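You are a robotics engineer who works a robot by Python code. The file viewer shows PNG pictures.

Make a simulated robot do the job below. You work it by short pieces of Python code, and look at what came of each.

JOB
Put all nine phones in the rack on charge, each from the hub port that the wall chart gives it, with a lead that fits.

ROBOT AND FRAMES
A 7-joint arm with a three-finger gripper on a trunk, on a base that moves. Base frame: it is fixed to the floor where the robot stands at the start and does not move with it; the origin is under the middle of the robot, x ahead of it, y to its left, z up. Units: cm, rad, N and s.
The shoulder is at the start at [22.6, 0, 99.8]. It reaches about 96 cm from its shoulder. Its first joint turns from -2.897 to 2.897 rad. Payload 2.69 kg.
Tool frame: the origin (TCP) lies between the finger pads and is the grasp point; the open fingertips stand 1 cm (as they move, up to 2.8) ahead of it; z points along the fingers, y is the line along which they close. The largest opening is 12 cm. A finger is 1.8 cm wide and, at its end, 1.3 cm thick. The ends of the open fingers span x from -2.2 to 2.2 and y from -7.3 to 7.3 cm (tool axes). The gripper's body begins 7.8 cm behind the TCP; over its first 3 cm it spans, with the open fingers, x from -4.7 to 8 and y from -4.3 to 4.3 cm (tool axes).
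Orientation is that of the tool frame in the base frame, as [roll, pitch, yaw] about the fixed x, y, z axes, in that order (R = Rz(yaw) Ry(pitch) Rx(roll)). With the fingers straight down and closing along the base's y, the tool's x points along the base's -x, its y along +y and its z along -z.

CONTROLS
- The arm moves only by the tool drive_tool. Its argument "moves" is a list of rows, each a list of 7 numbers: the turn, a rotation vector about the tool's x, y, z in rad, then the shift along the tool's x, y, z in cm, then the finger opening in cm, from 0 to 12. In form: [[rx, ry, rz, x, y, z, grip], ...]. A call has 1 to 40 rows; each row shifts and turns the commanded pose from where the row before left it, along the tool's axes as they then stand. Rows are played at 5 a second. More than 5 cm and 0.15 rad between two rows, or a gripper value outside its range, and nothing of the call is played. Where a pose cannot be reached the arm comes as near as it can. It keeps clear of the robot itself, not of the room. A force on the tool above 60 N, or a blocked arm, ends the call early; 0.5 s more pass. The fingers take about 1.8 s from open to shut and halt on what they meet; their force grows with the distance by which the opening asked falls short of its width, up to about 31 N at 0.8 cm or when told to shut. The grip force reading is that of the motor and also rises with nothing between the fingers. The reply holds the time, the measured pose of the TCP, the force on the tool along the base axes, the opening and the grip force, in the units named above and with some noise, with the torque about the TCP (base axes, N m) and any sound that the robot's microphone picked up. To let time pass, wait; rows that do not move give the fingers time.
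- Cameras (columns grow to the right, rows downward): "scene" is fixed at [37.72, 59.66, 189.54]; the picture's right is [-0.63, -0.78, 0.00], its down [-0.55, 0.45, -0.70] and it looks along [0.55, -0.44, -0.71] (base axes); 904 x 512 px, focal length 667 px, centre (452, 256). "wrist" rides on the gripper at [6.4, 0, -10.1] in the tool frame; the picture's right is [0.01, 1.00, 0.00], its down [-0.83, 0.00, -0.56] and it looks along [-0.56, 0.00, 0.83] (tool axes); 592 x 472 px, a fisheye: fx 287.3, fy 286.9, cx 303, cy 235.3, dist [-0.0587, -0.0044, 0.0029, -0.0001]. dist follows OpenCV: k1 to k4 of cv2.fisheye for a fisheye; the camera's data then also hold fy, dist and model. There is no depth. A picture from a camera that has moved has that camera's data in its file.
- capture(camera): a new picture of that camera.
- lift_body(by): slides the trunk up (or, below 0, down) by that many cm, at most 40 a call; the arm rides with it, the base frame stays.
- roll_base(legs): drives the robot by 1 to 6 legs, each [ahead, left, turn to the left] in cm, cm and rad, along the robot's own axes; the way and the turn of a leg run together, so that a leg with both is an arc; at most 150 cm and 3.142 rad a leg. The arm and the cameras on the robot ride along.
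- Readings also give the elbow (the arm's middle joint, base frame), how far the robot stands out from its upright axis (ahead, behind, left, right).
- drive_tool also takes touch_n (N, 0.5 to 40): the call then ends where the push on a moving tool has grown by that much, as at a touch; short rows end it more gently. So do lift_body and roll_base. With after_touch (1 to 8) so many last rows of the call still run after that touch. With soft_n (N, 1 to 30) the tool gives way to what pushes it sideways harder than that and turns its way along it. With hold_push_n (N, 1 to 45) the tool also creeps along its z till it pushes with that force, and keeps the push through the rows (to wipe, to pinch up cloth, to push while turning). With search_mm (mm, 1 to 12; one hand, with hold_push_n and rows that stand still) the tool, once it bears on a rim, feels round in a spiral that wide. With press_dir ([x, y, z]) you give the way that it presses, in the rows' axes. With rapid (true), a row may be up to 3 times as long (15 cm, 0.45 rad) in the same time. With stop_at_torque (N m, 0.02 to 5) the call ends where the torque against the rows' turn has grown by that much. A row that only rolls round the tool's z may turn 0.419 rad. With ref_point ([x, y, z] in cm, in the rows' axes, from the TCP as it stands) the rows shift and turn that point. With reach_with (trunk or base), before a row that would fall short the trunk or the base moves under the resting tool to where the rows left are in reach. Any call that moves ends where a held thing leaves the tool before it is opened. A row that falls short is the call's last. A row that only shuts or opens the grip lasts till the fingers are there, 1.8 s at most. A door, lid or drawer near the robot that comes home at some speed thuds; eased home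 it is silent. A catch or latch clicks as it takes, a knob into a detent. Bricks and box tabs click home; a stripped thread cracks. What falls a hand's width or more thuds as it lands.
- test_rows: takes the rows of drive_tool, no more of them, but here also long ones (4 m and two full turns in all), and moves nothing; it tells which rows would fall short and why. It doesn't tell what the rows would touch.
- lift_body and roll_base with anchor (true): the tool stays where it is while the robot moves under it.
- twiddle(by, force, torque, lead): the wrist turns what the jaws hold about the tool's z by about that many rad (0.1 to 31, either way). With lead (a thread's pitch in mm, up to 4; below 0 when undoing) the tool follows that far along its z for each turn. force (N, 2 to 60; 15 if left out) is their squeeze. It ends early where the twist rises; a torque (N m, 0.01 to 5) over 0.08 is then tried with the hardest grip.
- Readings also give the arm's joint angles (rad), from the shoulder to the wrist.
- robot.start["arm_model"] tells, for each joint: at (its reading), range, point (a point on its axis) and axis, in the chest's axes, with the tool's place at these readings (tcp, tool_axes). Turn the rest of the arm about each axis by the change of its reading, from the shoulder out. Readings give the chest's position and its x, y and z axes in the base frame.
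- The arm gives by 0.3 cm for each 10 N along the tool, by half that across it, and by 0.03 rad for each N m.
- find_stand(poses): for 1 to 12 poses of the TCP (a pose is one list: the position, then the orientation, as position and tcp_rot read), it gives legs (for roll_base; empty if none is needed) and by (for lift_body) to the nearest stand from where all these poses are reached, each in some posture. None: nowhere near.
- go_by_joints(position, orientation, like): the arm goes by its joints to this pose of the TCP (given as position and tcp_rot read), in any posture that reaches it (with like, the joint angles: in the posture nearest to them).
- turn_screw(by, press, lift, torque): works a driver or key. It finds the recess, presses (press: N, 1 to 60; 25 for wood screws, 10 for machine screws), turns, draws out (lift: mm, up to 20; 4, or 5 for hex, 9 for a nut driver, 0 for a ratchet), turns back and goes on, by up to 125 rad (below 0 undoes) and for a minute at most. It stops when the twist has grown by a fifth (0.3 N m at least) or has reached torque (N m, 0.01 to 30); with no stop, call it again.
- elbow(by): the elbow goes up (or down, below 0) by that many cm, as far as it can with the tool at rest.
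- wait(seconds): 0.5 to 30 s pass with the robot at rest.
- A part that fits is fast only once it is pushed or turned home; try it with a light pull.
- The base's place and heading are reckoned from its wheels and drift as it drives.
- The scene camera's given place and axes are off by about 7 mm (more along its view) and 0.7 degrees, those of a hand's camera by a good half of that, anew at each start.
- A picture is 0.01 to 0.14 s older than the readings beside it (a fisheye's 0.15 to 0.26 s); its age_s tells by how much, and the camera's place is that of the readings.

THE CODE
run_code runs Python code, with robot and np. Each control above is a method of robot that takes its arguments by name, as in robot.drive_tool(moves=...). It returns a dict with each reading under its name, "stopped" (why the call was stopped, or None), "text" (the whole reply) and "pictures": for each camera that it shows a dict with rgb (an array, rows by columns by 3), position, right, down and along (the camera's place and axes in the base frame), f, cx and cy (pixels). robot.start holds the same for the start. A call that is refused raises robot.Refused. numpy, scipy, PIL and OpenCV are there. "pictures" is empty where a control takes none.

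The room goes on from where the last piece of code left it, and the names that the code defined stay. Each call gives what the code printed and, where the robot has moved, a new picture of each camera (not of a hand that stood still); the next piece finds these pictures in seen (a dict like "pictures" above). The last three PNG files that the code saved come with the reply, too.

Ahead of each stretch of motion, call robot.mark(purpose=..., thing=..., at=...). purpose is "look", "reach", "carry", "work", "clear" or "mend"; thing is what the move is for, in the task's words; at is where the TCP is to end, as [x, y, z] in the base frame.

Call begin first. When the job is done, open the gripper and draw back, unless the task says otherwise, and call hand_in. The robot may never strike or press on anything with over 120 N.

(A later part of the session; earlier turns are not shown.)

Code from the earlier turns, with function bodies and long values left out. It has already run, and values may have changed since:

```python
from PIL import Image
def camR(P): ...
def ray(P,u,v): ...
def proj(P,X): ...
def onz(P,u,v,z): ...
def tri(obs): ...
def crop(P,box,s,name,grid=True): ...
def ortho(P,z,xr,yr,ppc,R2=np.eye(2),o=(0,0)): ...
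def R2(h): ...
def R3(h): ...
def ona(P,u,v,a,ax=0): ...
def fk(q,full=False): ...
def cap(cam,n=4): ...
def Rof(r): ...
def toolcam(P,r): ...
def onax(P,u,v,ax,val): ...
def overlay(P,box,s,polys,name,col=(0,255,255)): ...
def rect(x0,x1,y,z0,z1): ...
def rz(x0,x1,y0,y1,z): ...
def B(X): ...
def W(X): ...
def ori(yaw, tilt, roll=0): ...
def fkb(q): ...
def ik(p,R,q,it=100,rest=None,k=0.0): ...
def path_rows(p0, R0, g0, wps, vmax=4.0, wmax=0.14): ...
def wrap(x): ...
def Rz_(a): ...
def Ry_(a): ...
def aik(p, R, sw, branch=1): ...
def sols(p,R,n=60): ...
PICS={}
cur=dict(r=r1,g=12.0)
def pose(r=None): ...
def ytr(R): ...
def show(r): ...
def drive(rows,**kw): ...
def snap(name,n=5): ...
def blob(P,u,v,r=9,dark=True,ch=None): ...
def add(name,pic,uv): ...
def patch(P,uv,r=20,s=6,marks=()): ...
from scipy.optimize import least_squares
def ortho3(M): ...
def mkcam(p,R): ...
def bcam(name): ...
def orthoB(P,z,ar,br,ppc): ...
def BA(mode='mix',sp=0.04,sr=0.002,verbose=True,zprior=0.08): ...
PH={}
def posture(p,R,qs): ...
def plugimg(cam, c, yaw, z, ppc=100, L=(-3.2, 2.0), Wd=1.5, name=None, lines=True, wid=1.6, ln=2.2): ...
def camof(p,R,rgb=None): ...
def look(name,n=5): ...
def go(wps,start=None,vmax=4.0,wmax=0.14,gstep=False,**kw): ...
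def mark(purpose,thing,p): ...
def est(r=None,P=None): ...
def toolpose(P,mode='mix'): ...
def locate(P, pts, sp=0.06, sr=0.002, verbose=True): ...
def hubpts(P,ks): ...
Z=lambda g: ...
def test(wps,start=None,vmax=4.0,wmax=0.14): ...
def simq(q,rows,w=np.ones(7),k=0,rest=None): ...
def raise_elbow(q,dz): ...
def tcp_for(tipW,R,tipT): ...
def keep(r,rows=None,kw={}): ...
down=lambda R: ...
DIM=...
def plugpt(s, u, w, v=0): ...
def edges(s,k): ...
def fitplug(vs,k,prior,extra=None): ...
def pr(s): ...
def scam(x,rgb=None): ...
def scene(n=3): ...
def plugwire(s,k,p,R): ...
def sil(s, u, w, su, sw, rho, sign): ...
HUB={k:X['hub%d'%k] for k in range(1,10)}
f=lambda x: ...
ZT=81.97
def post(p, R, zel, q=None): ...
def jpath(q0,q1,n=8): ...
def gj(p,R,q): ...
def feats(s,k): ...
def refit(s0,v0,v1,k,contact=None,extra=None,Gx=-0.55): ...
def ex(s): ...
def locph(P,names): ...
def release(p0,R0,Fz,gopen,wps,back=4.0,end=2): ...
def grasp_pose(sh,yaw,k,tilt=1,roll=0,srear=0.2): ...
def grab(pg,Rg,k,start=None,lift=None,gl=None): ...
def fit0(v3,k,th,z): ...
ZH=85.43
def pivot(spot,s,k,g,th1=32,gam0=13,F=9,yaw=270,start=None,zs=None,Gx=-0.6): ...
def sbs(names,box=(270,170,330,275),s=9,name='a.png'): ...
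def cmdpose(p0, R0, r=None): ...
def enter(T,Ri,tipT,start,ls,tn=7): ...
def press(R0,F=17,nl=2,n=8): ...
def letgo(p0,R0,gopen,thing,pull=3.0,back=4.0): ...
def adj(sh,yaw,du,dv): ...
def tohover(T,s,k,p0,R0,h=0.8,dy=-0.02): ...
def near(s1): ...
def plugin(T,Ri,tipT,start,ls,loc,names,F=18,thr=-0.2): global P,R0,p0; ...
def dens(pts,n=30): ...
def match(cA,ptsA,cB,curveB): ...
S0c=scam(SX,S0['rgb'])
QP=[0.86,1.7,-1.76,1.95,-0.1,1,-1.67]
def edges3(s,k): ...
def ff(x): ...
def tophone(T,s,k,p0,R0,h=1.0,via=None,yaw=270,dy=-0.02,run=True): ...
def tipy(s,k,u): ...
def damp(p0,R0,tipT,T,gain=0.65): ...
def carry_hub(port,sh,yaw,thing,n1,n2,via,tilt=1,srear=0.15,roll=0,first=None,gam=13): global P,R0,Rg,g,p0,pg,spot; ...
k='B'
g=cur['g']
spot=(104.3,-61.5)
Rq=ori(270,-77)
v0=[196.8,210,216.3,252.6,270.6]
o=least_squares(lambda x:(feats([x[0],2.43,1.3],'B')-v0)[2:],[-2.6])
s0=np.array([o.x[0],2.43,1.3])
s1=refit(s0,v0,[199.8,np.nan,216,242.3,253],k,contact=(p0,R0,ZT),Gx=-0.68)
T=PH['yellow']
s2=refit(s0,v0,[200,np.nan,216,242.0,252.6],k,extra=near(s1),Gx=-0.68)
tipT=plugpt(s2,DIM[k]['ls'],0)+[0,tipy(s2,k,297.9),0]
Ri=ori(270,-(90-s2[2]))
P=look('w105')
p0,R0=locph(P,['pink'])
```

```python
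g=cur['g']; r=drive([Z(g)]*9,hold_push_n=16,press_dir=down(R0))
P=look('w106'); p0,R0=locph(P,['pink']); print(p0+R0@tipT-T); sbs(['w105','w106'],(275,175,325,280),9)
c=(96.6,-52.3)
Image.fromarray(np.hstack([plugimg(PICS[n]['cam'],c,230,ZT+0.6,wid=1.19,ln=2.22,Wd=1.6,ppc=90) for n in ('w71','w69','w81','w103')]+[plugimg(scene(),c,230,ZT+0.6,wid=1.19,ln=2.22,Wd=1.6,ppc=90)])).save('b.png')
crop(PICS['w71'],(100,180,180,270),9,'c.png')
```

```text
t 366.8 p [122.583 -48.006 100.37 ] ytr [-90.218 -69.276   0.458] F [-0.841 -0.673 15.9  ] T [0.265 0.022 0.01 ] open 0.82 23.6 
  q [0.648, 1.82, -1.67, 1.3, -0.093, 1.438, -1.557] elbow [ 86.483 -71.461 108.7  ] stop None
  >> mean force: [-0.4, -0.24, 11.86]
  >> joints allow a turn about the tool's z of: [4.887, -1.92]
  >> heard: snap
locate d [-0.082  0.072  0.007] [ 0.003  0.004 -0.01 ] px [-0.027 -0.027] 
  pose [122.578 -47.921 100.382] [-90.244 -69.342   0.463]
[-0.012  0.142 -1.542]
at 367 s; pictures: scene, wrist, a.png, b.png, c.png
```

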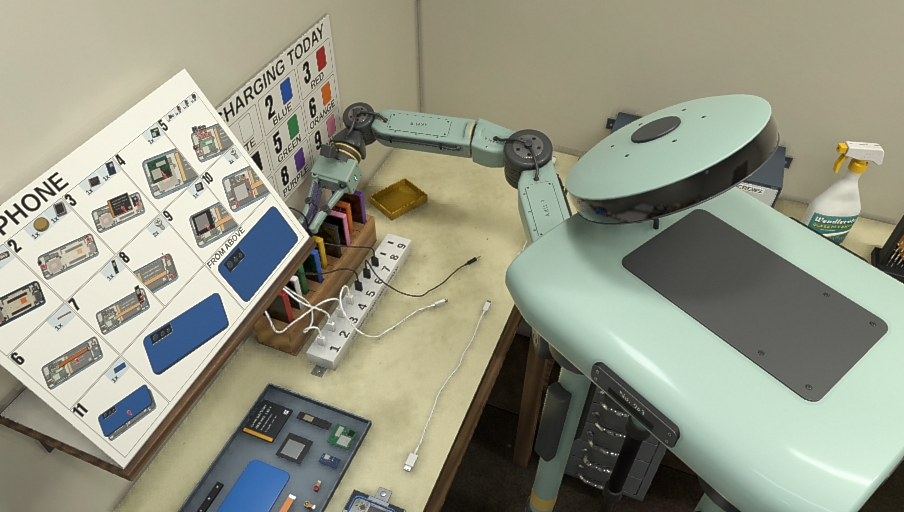

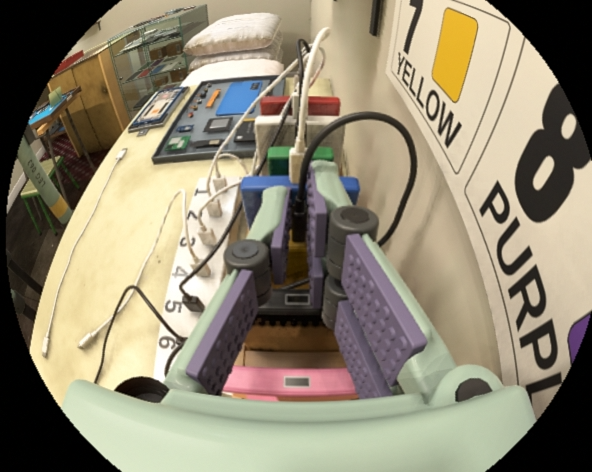

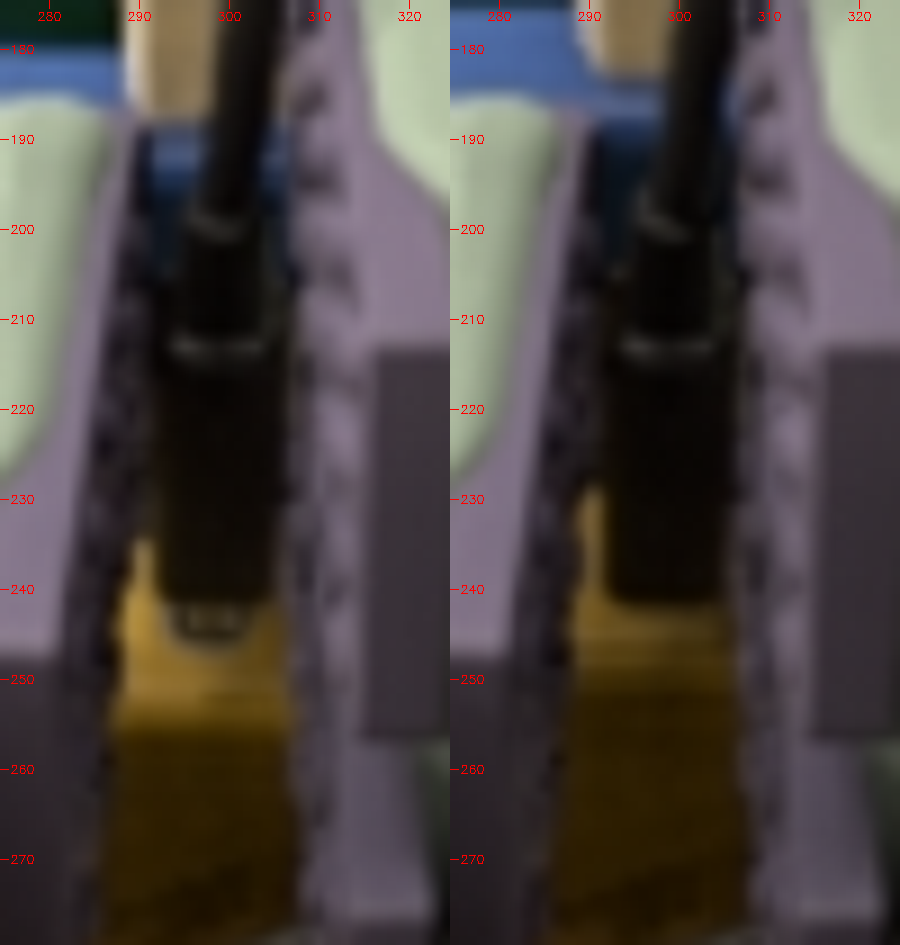

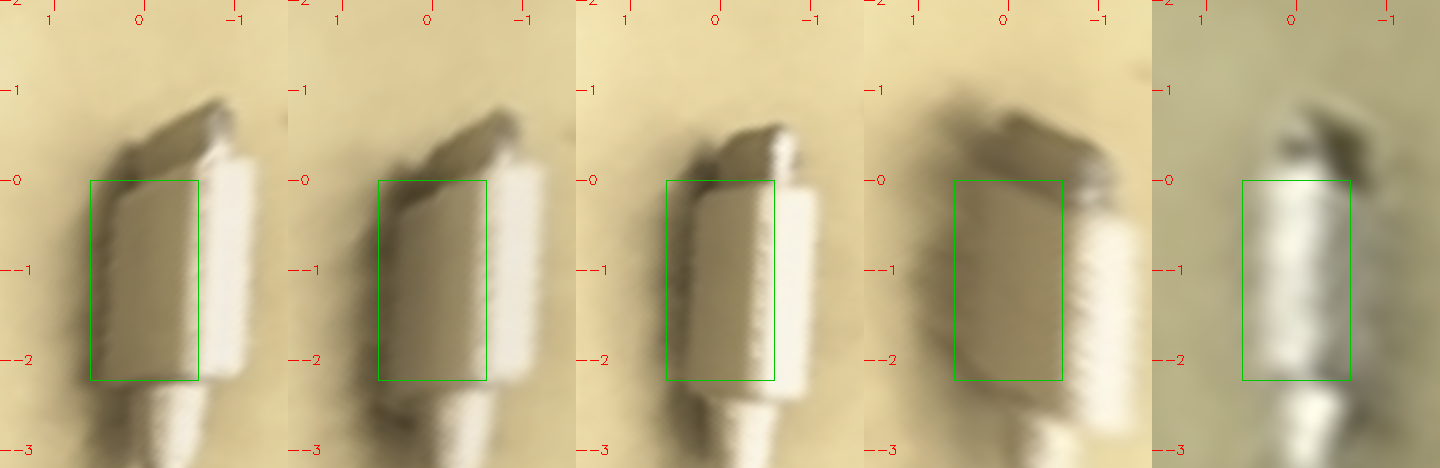

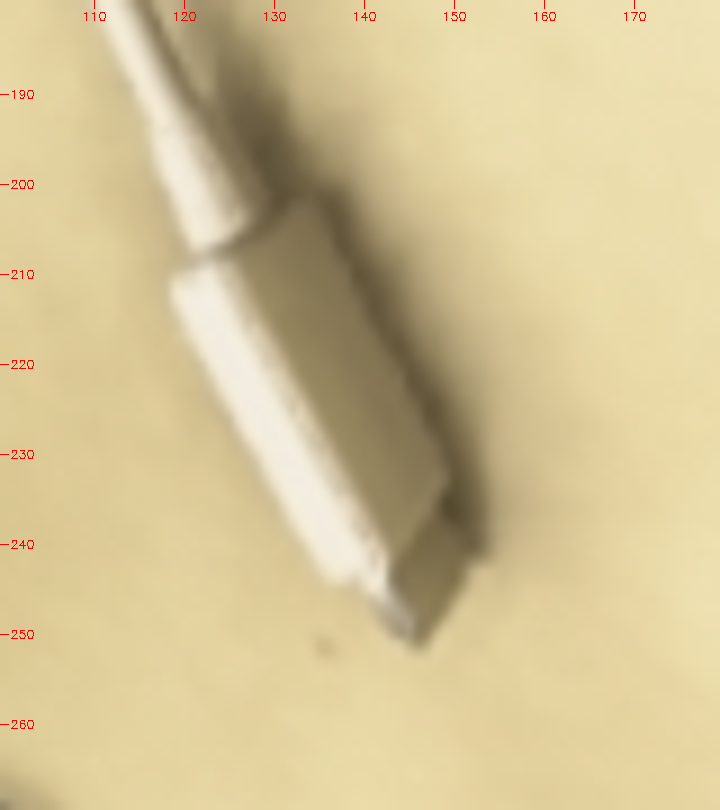

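```python
sE=np.array([-2.43,2.78,8.])
for th in (8,12,20,28):
    sE[2]=th; tE=plugpt(sE,0.65,0); Ri=ori(180,-(90-th))
    for dz in (0,6):
      pt=tcp_for(PH['black']+[0,0,-0.6+dz],Ri,tE)
      for q0 in ([1.0,2.0,-1.4,2.5,-2.6,1.0,1.7],[1.0,2.0,-1.4,2.5,0.5,-1.0,-1.4]):
        q,e1,e2=ik(pt,Ri,q0,300); print(th,dz,q,round(e1,2),round(e2,3),fkb(q)[2][3]-[0,0,dz])
```

```text
8 0 [ 1.079  1.774 -1.487  2.497 -2.862  0.9    1.603] 0.0 0.0 [ 72.023 -75.869 107.338]
8 0 [ 1.085  1.863 -1.515  2.498  0.239 -0.877 -1.427] 0.0 0.0 [ 71.828 -75.108 110.325]
8 6 [ 1.131  1.947 -1.334  2.454 -2.667  0.818  1.639] 0.0 0.0 [ 70.212 -73.956 107.76 ]
8 6 [ 1.137  1.968 -1.339  2.454  0.463 -0.809 -1.474] 0.0 0.0 [ 70.057 -73.657 108.463]
12 0 [ 1.087  1.904 -1.47   2.474 -2.749  0.846  1.653] 0.0 0.0 [ 71.748 -74.599 111.884]
12 0 [ 1.089  1.925 -1.476  2.475  0.382 -0.839 -1.462] 0.0 0.0 [ 71.688 -74.347 112.58 ]
12 6 [ 1.143  2.013 -1.303  2.421 -2.522  0.774  1.593] 0.0 0.0 [ 69.87  -72.93  110.008]
12 6 [ 1.15   2.036 -1.309  2.422  0.608 -0.761 -1.52 ] 0.0 0.0 [ 69.685 -72.555 110.741]
20 0 [ 1.093  2.037 -1.414  2.41  -2.459  0.762  1.561] 0.0 0.0 [ 71.584 -72.626 116.438]
20 0 [ 1.097  2.062 -1.422  2.411  0.671 -0.747 -1.551] 0.0 0.0 [ 71.468 -72.218 117.215]
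20 6 [ 1.168  2.154 -1.265  2.341 -2.216  0.678  1.463] 0.0 0.0 [ 69.336 -70.265 114.491]
20 6 [ 1.171  2.164 -1.267  2.342  0.922 -0.67  -1.668] 0.0 0.0 [ 69.253 -70.062 114.779]
28 0 [ 1.091  2.164 -1.387  2.327 -2.144  0.681  1.406] 0.0 0.0 [ 71.714 -70.19  120.439]
28 0 [ 1.091  2.164 -1.387  2.327  0.998 -0.682 -1.735] 0.0 0.0 [ 71.718 -70.188 120.44 ]
28 6 [ 1.126  2.164 -1.226  2.244 -1.875  0.727  1.184] 0.0 0.0 [ 70.549 -69.946 114.894]
28 6 [ 1.126  2.164 -1.225  2.244  1.266 -0.728 -1.957] 0.0 0.0 [ 70.553 -69.944 114.895]
at 367 s; pictures: none, as the robot has not moved
```

```python
k='E'; sh=(96.45,-52.1); yaw=227
pg,Rg=grasp_pose(sh,yaw,k,tilt=9,srear=0.2); ph=pg+[0,0,3]; print(pg)
end=p0+[0,0,0.03]-4*R0[:,2]+[0,0,0.5]
wps=[(np.array([114,-54,104.]),ori(262,-50),2.0),(np.array([102,-52,98.]),ori(238,-8),2.0),(ph+[0.3,0,2],ori(228,8),2.0),(ph,Rg,2.0,1.2)]
rows,_=path_rows(p0,R0,2.2,[(end,R0,2.2)]+wps+[(pg,Rg,2.0)]); t=robot.test_rows(moves=rows)['text']; print(t)
if 'every row' in t:
    end,Re=letgo(p0,R0,2.0,'yellow phone lead',pull=0)
    rows,_=path_rows(end,Re,2.0,wps)
    mark('reach','USB-C end of the port 4 lead',ph)
    drive(rows+[Z(2.0)]*2)
    P=look('w107'); plugimg(P['cam'],sh,yaw,ZT+1.15,name='a.png',wid=0.66,ln=2.22); print(P['pose'][0])
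```

```text
[ 98.38  -50.03   84.982]
every row is in reach
t 368.8 p [122.685 -51.867 102.31 ] ytr [-90.133 -68.469  -0.076] F [ 0.322  0.163 -0.5  ] T [-0.001 -0.022  0.01 ] open 2.01 0.0 
  q [0.642, 1.833, -1.651, 1.185, -0.105, 1.555, -1.536] elbow [ 86.698 -71.284 109.22 ] stop None
  >> joints allow a turn about the tool's z of: [4.887, -1.92]
t 372.2 p [ 98.542 -50.249  88.04 ] ytr [-132.507    9.74     0.259] F [ 0.507  0.287 -0.6  ] T [-0.012  0.019  0.03 ] open 2.01 0.1 
  q [0.949, 1.93, -1.353, 2.346, -1.157, 1.641, 0.079] elbow [ 76.632 -73.54  113.56 ] stop None
  >> mean force: [0.15, 0.3, -0.71]
  >> joints allow a turn about the tool's z of: [2.967, -3.142]
[ 98.449 -50.253  88.021]
at 372 s; pictures: scene, wrist, a.png
```

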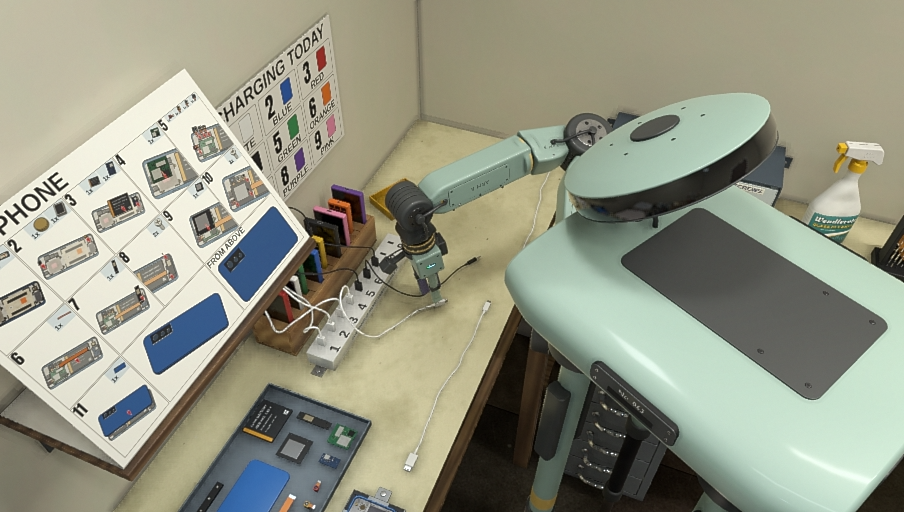

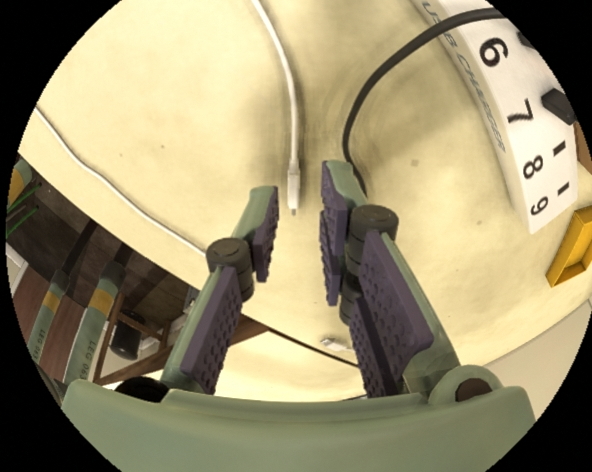

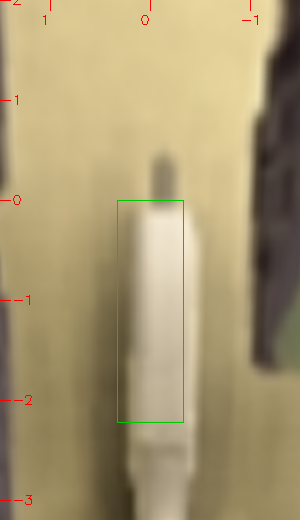

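```python
sh=adj(sh,yaw,-0.08,-0.15)
pg,Rg=grasp_pose(sh,yaw,k,tilt=9,srear=0.2)
mark('reach','USB-C end of the port 4 lead',pg)
r=grab(pg,Rg,k,start=P['pose'],gl=0.0); g=cur['g']
P=look('w108'); p0,R0=P['pose']; print(p0,ytr(R0)); sbs(['w52','w108'],(275,175,325,280),9)
sE=np.array([-2.43,2.78,9.]); tE=plugpt(sE,0.65,0); Ri=ori(180,-81); T=PH['black']
pv=tcp_for(T+[-2.0,0,2.0],ori(180,-72),tE)
wps=[(pg+[0,0,2],Rg,g,1.2),(np.array([101,-51,96.]),ori(215,-5),g),(np.array([108,-51.5,103.]),ori(195,-40),g),(pv,ori(180,-72),g),(tcp_for(T+[0,0,0.8],Ri,tE),Ri,g,1)]
rows=test(wps,start=(p0,R0)); q=cur['r']['joint angles']
for i,(p_,R_) in enumerate(path_rows(p0,R0,g,wps)[1]):
    q=ik(p_,R_,q)[0]
    if i%2==0: print(p_,q,fkb(q)[2][3])
```

```text
t 374.8 p [ 98.428 -50.104  84.93 ] ytr [-133.017    9.11     0.316] F [-0.689 -1.218  1.5  ] T [-0.01  -0.017 -0.01 ] open 0.68 30.5 
  q [0.941, 1.897, -1.433, 2.382, -1.232, 1.587, 0.112] elbow [ 76.782 -73.762 112.11 ] stop None
  >> mean force: [0.63, -0.7, 2.45]
  >> joints allow a turn about the tool's z of: [2.967, -3.142]
[ 98.302 -50.023  84.91 ] [-133.093    9.132    0.293]
19 rows; own ik [ 1.041  1.561 -1.352  2.485 -2.687  0.987  1.292] [ 73.29  -76.545 100.181] | every row is in reach
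[ 98.313 -49.946  85.946] [ 0.946  1.91  -1.394  2.368 -1.196  1.606  0.1  ] [ 76.436 -73.739 112.338]
[ 99.217 -50.246  89.988] [ 1.008  1.918 -1.272  2.322 -1.116  1.617  0.099] [ 74.257 -73.895 112.986]
[101. -51.  96.] [ 1.093  1.912 -1.114  2.236 -1.032  1.605  0.136] [ 71.232 -74.109 113.27 ]
[103.333 -51.167  98.333] [ 1.157  1.866 -1.04   2.247 -1.086  1.489  0.215] [ 68.918 -74.672 111.959]
[105.667 -51.333 100.667] [ 1.208  1.821 -0.988  2.273 -1.166  1.358  0.319] [ 67.016 -75.073 110.57 ]
[108.  -51.5 103. ] [ 1.247  1.783 -0.959  2.311 -1.281  1.214  0.457] [ 65.544 -75.316 109.332]
[112.307 -50.809 103.261] [ 1.232  1.785 -1.041  2.391 -1.602  1.012  0.71 ] [ 66.219 -75.423 109.172]
[116.615 -50.118 103.522] [ 1.148  1.764 -1.162  2.446 -2.076  0.945  1.073] [ 69.302 -75.823 108.067]
[119.244 -49.772 103.143] [ 1.061  1.667 -1.269  2.47  -2.451  0.994  1.256] [ 72.485 -76.349 104.274]
[120.194 -49.772 102.125] [ 1.041  1.561 -1.352  2.485 -2.687  0.987  1.292] [ 73.29  -76.545 100.181]
at 375 s; pictures: scene, wrist, a.png
```

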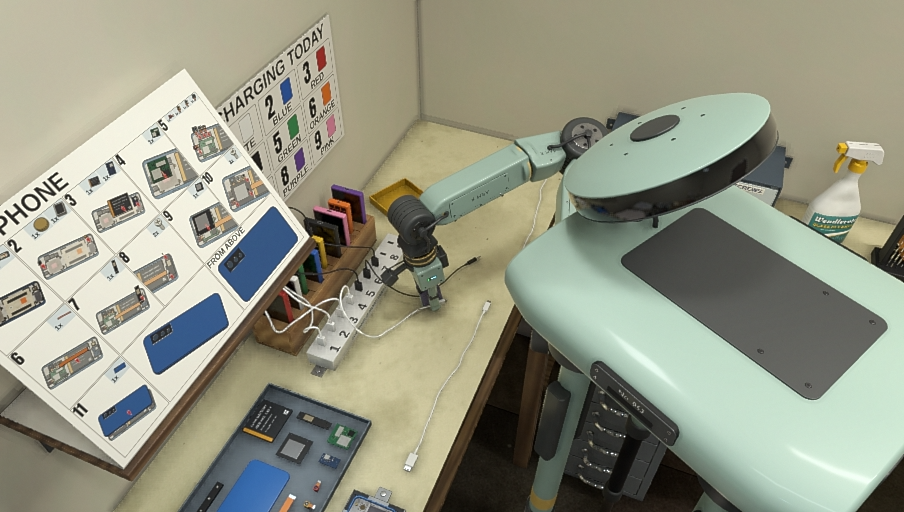

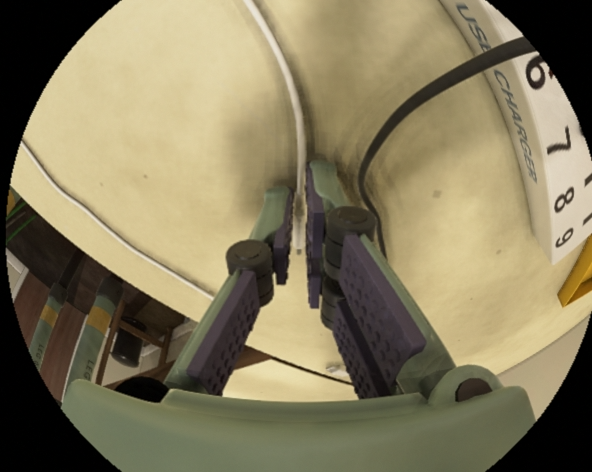

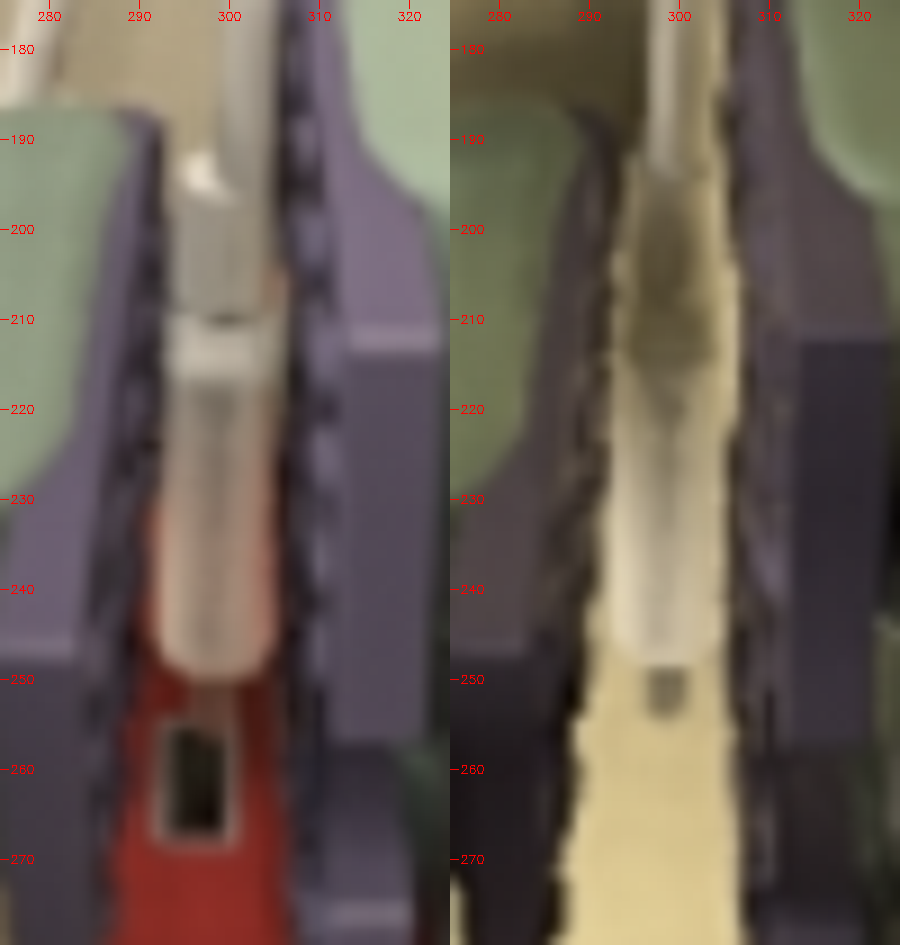

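```python
o=least_squares(lambda x:(feats([x[0],2.76,9],k)-[0,0,215.3,248.5,254.4])[2:],[-2.3]); print(o.x,o.fun)
s1=np.array([o.x[0],2.76,9.]); tipT=plugpt(s1,0.65,0)+[0,tipy(s1,k,298.5),0]
wps[-1]=(tcp_for(T+[0,0,0.9],Ri,tipT),Ri,g,0.8)
rows,_=path_rows(p0,R0,g,wps)
mark('carry','port 4 lead to the black phone',tcp_for(T,Ri,tipT))
drive(rows+[Z(g)]*2)
P=look('w109'); p0,R0=P['pose']; print(p0+R0@tipT-T,proj(P['cam'],T))
overlay(P['cam'],(240,170,480,310),5,[[PH[n]] for n in PH]+plugwire(s1,k,p0,R0),'b.png'); sbs(['w108','w109'],(275,175,325,280),9)
```

```text
[-2.347] [ 0.308 -0.671  0.322]
t 379.1 p [120.264 -49.912 101.97 ] ytr [179.977 -80.902   0.051] F [ 0.076 -0.273 -0.6  ] T [-0.006 -0.031  0.   ] open 0.68 30.5 
  q [1.038, 1.543, -1.339, 2.484, -2.669, 0.995, 1.264] elbow [ 73.739 -76.866  99.51 ] stop None
  >> mean force: [0.15, 0.12, 0.36]
  >> joints allow a turn about the tool's z of: [3.142, -4.712]
[ 0.066 -0.011  0.882] [298.358 261.112]
at 379 s; pictures: scene, wrist, b.png, a.png
```

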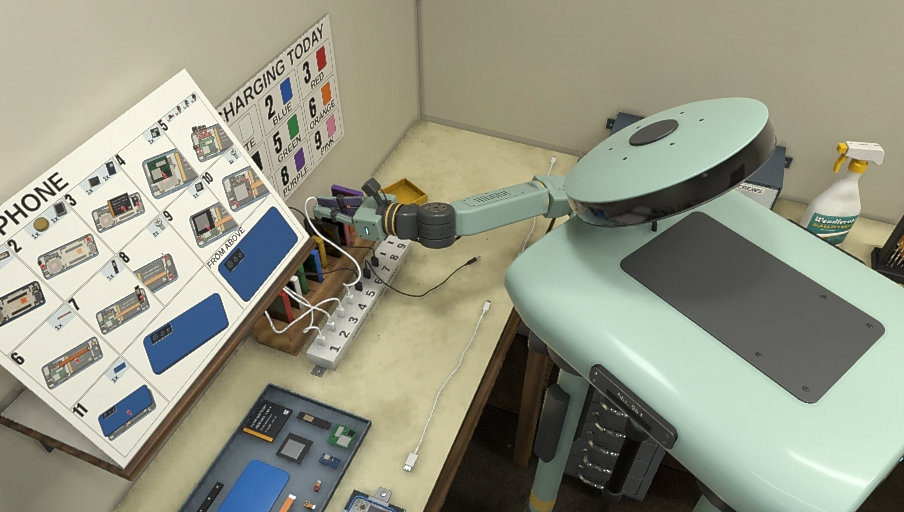

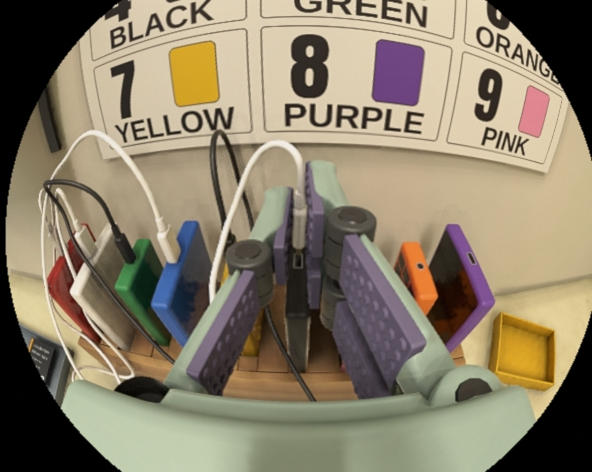

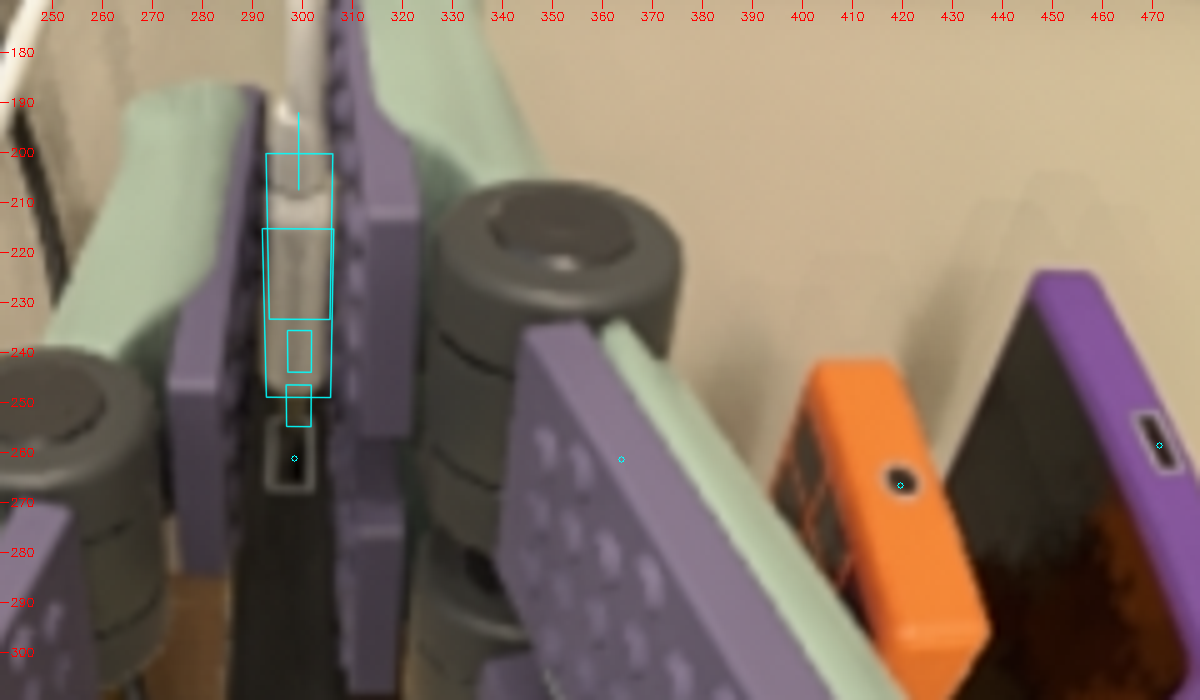

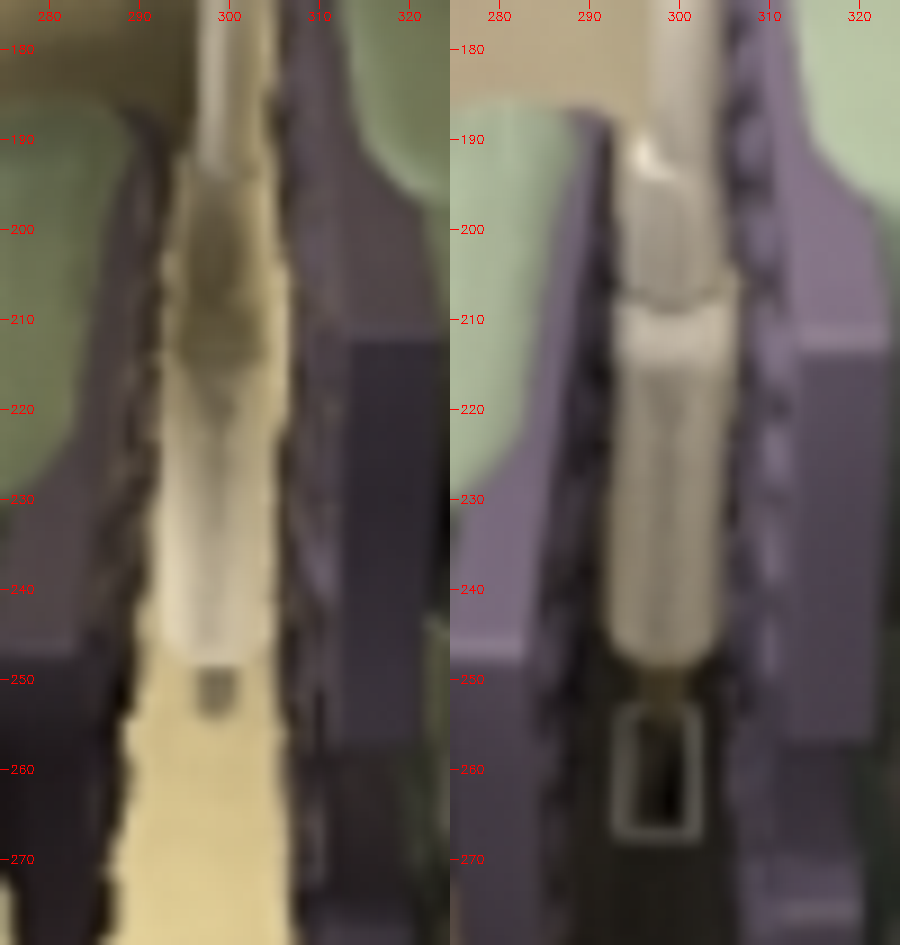

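```python
pts=[(T,np.array([297.6,260.4]),0.2)]+[(PH[n],blob(P,*(proj(P['cam'],PH[n])+[0,-0.6]),6 if n=='orange' else 10),0.4) for n in ('orange','purple')]
p0,R0=locate(P,pts,sp=0.1); print(p0+R0@tipT-T)
mark('work','port 4 lead into the black phone',tcp_for(T-[0,0,0.63],Ri,tipT))
enter(T,Ri,tipT,damp(p0,R0,tipT,T),0.63)
P=look('w110'); p0,R0=locph(P,['orange','purple']); print(p0+R0@tipT-T); sbs(['w109','w110'],(275,175,325,280),9)
```

```text
locate d [ 0.007 -0.04  -0.069] [ 0.016  0.003 -0.019] px [ 0.054 -0.021 -0.426  0.129  0.2    0.001] 
  pose [120.286 -49.862 102.061] [179.995 -80.791   0.01 ]
[ 0.072 -0.05   0.813]
t 382.3 p [120.246 -49.821 100.93 ] ytr [179.915 -81.189  -0.146] F [ 0.276 -0.731  1.5  ] T [-0.03  -0.052 -0.01 ] open 0.68 30.5 
  q [1.038, 1.504, -1.37, 2.494, -2.719, 1.0, 1.26] elbow [ 73.324 -76.482  97.86 ] stop stopped in row 13: the force on the tool changed by as much as was asked; the commanded pose now lies on the row's line, as far along as the tool got
  >> joints allow a turn about the tool's z of: [3.142, -4.712]
  >> stopped in row 13: the force on the tool changed by as much as was asked; the commanded pose now lies on the row's line, as far along as the tool got
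locate d [-0.039  0.07   0.015] [-0.005  0.001 -0.014] px [-0.218  0.011  0.221 -0.004] 
  pose [120.174 -49.745 100.962] [179.954 -81.179  -0.103]
[-0.016  0.071 -0.27 ]
at 382 s; pictures: scene, wrist, a.png
```

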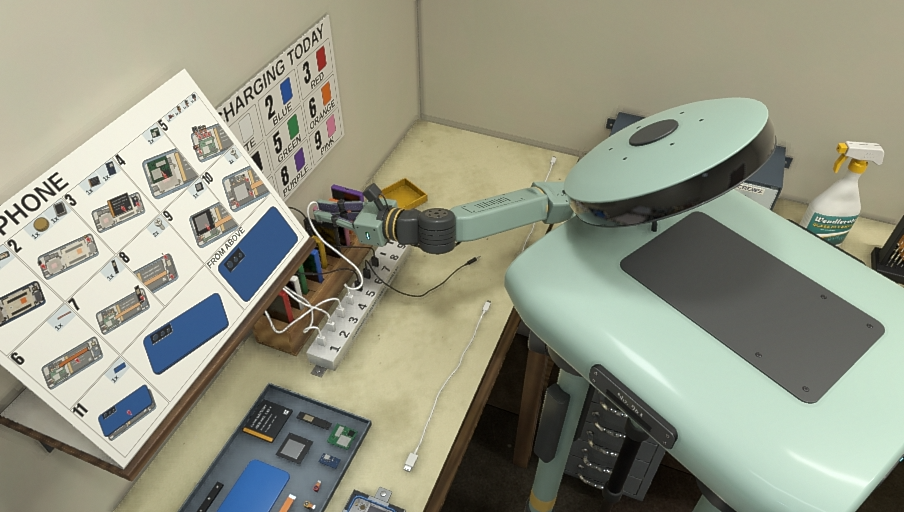

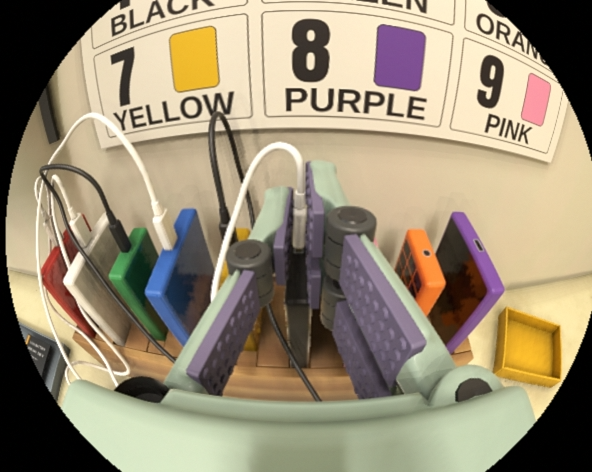

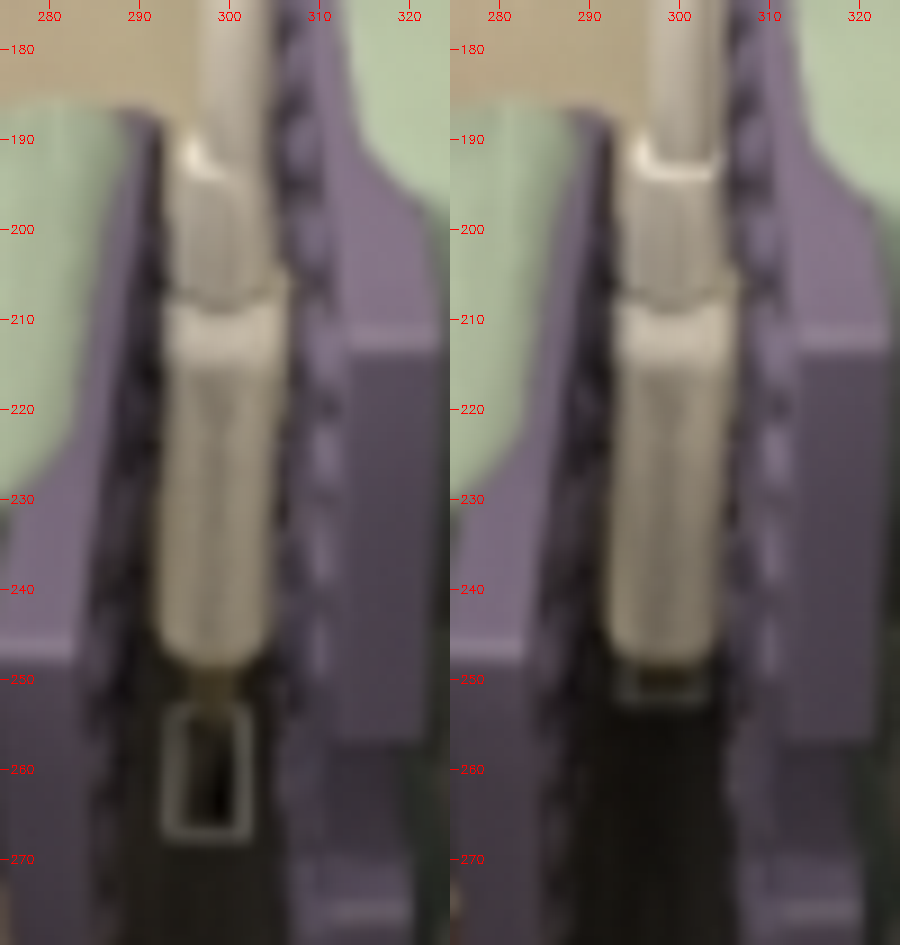

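```python
r=drive([Z(g)]*10,hold_push_n=17,press_dir=down(R0))
P=look('w111'); p0,R0=locph(P,['orange','purple']); print(p0+R0@tipT-T); sbs(['w110','w111'],(275,175,325,280),9)
k='A'; sh=(85.5,-69.3); yaw=90
Image.fromarray(np.hstack([plugimg(c_,sh,yaw,ZT+0.6,Wd=1.6,ppc=90) for c_ in (S0c,PICS['w103']['cam'])])).save('b.png')
pg,Rg=grasp_pose(sh,yaw,k,tilt=1); ph=pg+[0,0,3]
top=p0+[0,0,0.03]
wps=[(top+[-2.8,0,1.3],ori(180,-74),1.8,1.4),(np.array([110,-53,104.]),ori(170,-45),2.1),(np.array([96,-63,100.]),ori(128,-10),2.4),(ph+[1,0.5,3],ori(94,0),2.6),(ph,Rg,2.6,1.3)]
rows=test(wps+[(pg,Rg,2.6)],start=(top,R0)); q=cur['r']['joint angles']
for i,(p_,R_) in enumerate(path_rows(top,R0,g,wps)[1]):
    q=ik(p_,R_,q)[0]
    if i%3==0: print(p_,q,fkb(q)[2][3])
print(q)
```

```text
t 384.5 p [120.116 -49.828 100.47 ] ytr [-179.963  -82.621    0.1  ] F [ 1.256 -0.826 16.7  ] T [ 0.012 -0.386 -0.01 ] open 0.68 30.5 
  q [1.04, 1.468, -1.396, 2.499, -2.779, 0.997, 1.257] elbow [ 73.49  -76.656  96.7  ] stop None
  >> mean force: [1.3, 0.09, 12.58]
  >> joints allow a turn about the tool's z of: [2.967, -4.538]
  >> heard: snap
locate d [-0.062  0.092  0.003] [-0.015  0.004 -0.009] px [-0.258  0.116  0.259 -0.104] 
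  pose [120.131 -49.741 100.513] [179.935 -82.519   0.071]
[ 0.02   0.064 -0.663]
23 rows; own ik [ 1.756  1.794 -1.414  2.277 -1.282  1.543  1.595] [ 49.419 -69.724 108.286] | every row is in reach
[119.198 -49.741 100.976] [ 1.057  1.52  -1.356  2.514 -2.67   1.011  1.251] [ 72.718 -76.594  98.718]
[115.499 -50.556 102.382] [ 1.134  1.72  -1.172  2.514 -2.193  1.069  1.205] [ 69.777 -76.152 106.491]
[110. -53. 104.] [ 1.205  1.915 -0.967  2.373 -1.562  1.271  1.046] [ 67.245 -73.902 113.802]
[104.    -57.286 102.286] [ 1.307  1.956 -0.944  2.319 -1.322  1.456  1.177] [ 63.956 -72.918 115.204]
[ 98.    -61.571 100.571] [ 1.407  1.982 -0.998  2.236 -1.134  1.617  1.278] [ 60.976 -71.945 115.907]
[ 92.2   -66.318  96.283] [ 1.566  1.933 -1.113  2.238 -1.105  1.649  1.414] [ 55.878 -71.119 113.995]
[ 86.5   -71.296  90.708] [ 1.731  1.859 -1.271  2.227 -1.161  1.622  1.542] [ 50.524 -69.532 110.996]
[ 85.5   -71.796  87.708] [ 1.76   1.825 -1.342  2.251 -1.213  1.583  1.584] [ 49.484 -69.35  109.606]
[ 1.76   1.825 -1.342  2.251 -1.213  1.583  1.584]
at 385 s; pictures: scene, wrist, a.png, b.png
```

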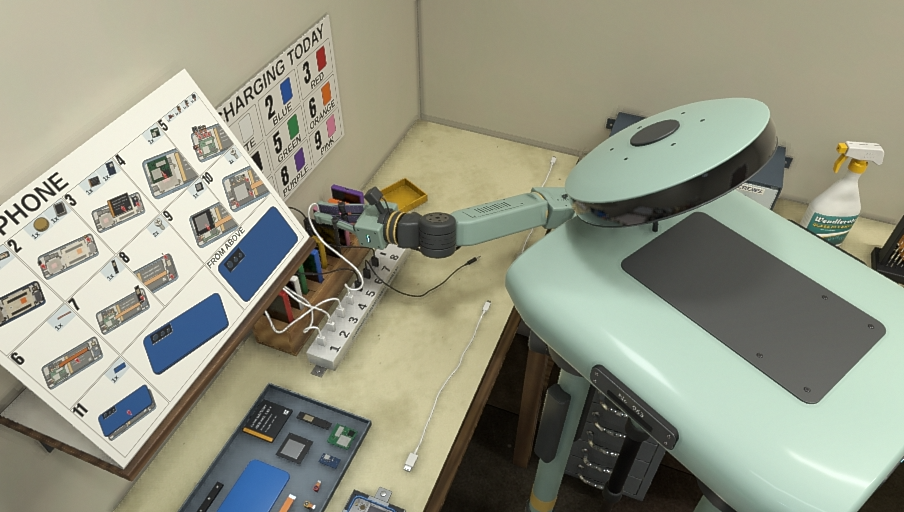

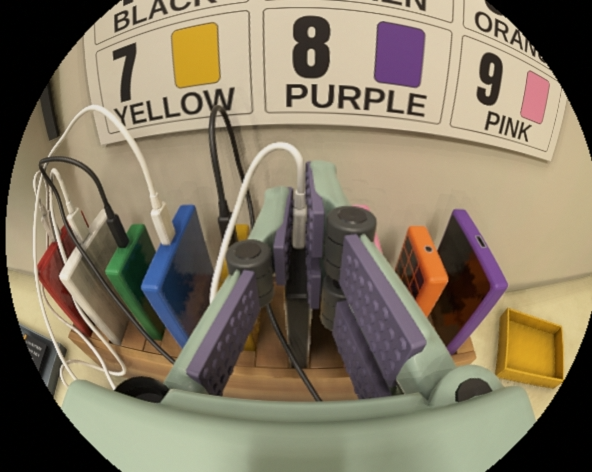

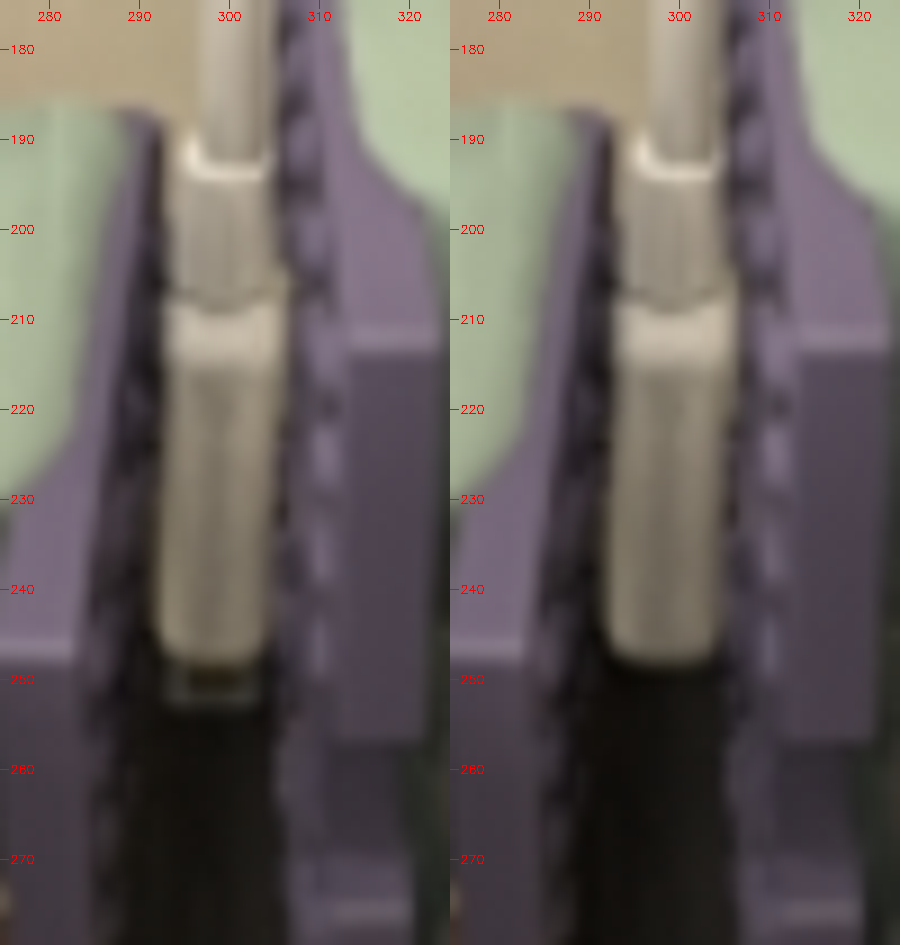

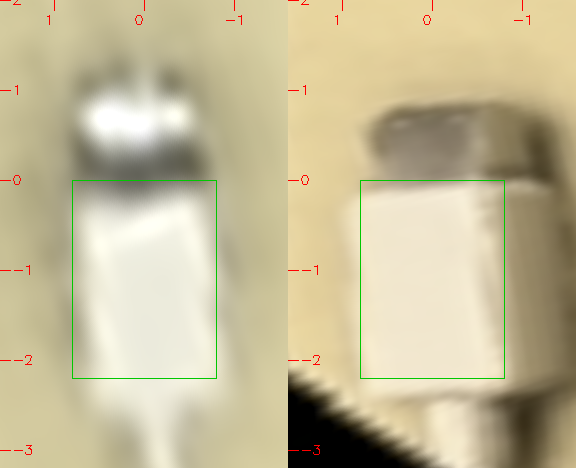

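```python
sh=(85.45,-69.35); yaw=96
pg,Rg=grasp_pose(sh,yaw,k,tilt=1); ph=pg+[0,0,3]
wps=wps[:3]+[(ph+[1,0.5,3],ori(100,0),2.6),(ph,Rg,2.6,1.3)]
g=cur['g']; pc,_=cmdpose(p0,R0)
r1,_=path_rows(pc,R0,g,[(top,R0,g,0.3)])
mark('clear','black phone lead',wps[0][0])
r2,_=path_rows(top,R0,1.8,wps[:1])
drive(r1+[Z(g),Z(1.8)]+r2)
mark('reach','white lead for port 8',ph)
r3,_=path_rows(wps[0][0],wps[0][1],1.8,wps[1:])
t=robot.test_rows(moves=r3)['text']; print(t)
if 'every row' in t:
    drive(r3+[Z(2.6)]*2)
    P=look('w112'); plugimg(P['cam'],sh,yaw,ZT+0.75,name='a.png'); print(P['pose'][0])
```

```text
t 386.6 p [117.413 -49.792 101.81 ] ytr [179.719 -72.538  -0.234] F [ 0.174 -0.098  0.1  ] T [-0.011 -0.04   0.03 ] open 1.81 0.1 
  q [1.098, 1.632, -1.26, 2.524, -2.41, 1.03, 1.225] elbow [ 71.565 -76.222 103.01 ] stop None
  >> joints allow a turn about the tool's z of: [2.967, -1.222]
every row is in reach
t 390.6 p [ 85.49  -71.876  88.16 ] ytr [95.986  1.147  1.581] F [-0.258 -0.658  0.5  ] T [-0.012  0.019 -0.03 ] open 2.62 0.1 
  q [1.721, 1.77, -1.3, 2.232, -1.229, 1.686, 1.51] elbow [ 50.507 -70.673 107.75 ] stop None
  >> mean force: [0.22, -0.36, -0.7]
  >> joints allow a turn about the tool's z of: [1.222, -4.538]
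[ 85.434 -71.867  88.206]
at 391 s; pictures: scene, wrist, a.png
```

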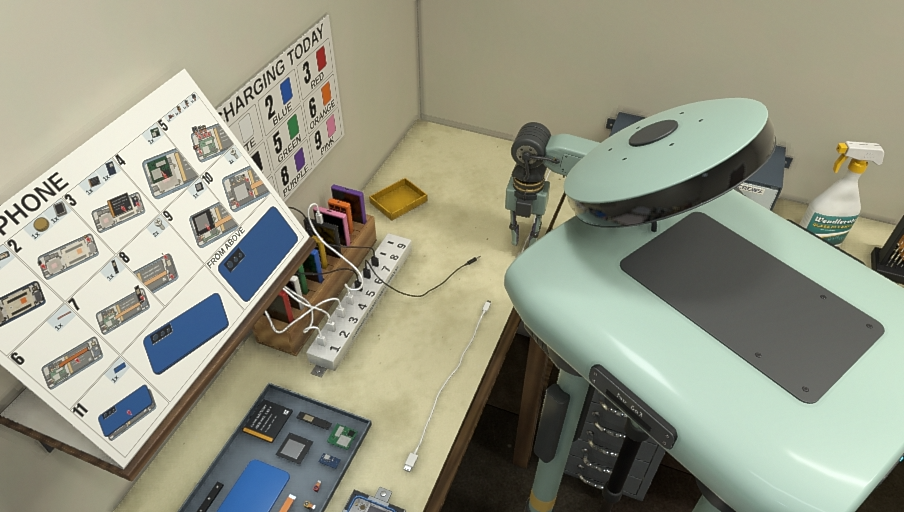

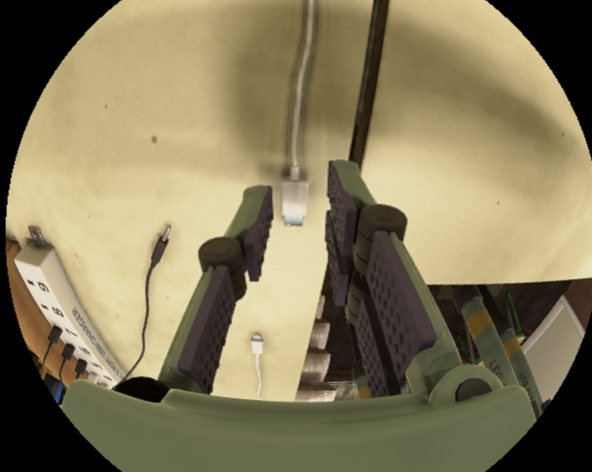

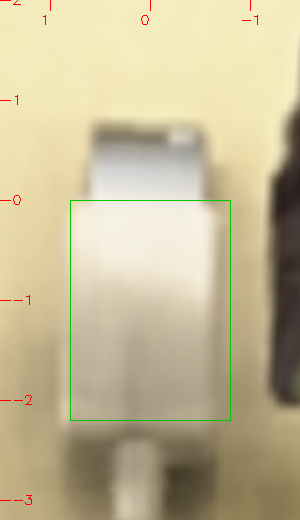

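```python
sh=adj(sh,yaw,-0.05,0.07); yaw-=1.3
pg,Rg=grasp_pose(sh,yaw,k,tilt=1,srear=0.15)
first=[(pg+[0,-0.3,3],Rg,1.25,1.5),(np.array([89,-73,96.]),ori(120,0),1.25)]
via=[((96,-72,103.),ori(190,-3)),((102,-68,105.),ori(255,-25))]
q=cur['r']['joint angles']
for i,(p_,R_) in enumerate(path_rows(pg,Rg,1.25,first+[(np.array(v[0]),v[1],1.25) for v in via])[1]):
    q=ik(p_,R_,q)[0]
    if i%4==0: print(p_,q,fkb(q)[2][3])
pq=tcp_for(np.array([111.3,HUB[8][1],ZH+3]),Rq,plugpt([-2.4,2.54,1],0.9,0)); jpath(q,post(pq,Rq,108,QP))
```

```text
[ 85.586 -71.945  85.708] [ 1.737  1.727 -1.357  2.263 -1.296  1.634  1.531] [ 49.642 -70.42  106.113]
[ 87.293 -72.572  91.854] [ 1.669  1.781 -1.227  2.161 -1.192  1.731  1.318] [ 51.879 -71.206 108.43 ]
[ 90.556 -72.778  97.556] [ 1.537  1.799 -1.113  2.031 -1.152  1.849  0.875] [ 56.05  -72.93  109.418]
[ 93.667 -72.333 100.667] [ 1.409  1.777 -1.04   1.941 -1.164  1.934  0.394] [ 60.11  -74.434 108.9  ]
[ 96.667 -71.556 103.222] [ 1.288  1.739 -0.967  1.846 -1.168  1.998 -0.084] [ 64.038 -75.521 107.776]
[ 99.333 -69.778 104.111] [ 1.193  1.653 -0.906  1.758 -1.104  2.007 -0.521] [ 67.171 -76.37  104.889]
[102. -68. 105.] [ 1.102  1.647 -0.929  1.623 -0.983  2.007 -0.992] [ 70.509 -76.434 104.628]
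    [102. -68. 105.] [-105.  -25.    0.] wrist [ 99. -78. 126.] elb [ 71. -76. 105.]
    [103.206 -65.406 102.868] [-97. -31.  -3.] wrist [103. -78. 123.] elb [ 72. -76. 105.]
    [104.179 -63.113 101.001] [-90. -38.  -5.] wrist [106. -78. 119.] elb [ 73. -76. 106.]
    [105.073 -61.19   99.375] [-85. -46.  -6.] wrist [108. -78. 116.] elb [ 74. -76. 106.]
    [106.017 -59.698  97.929] [-81. -54.  -6.] wrist [110. -78. 112.] elb [ 74. -76. 106.]
    [107.097 -58.69   96.577] [-81. -61.  -4.] wrist [111. -79. 108.] elb [ 75. -76. 107.]
    [108.353 -58.219  95.226] [-82. -68.  -3.] wrist [112. -80. 104.] elb [ 76. -75. 107.]
    [109.773 -58.338  93.793] [-85. -73.  -1.] wrist [112. -81. 101.] elb [ 77. -75. 108.]
    [111.3   -59.095  92.22 ] [-90. -77.   0.] wrist [111. -82.  98.] elb [ 77. -75. 108.]
at 391 s; pictures: none, as the robot has not moved
```

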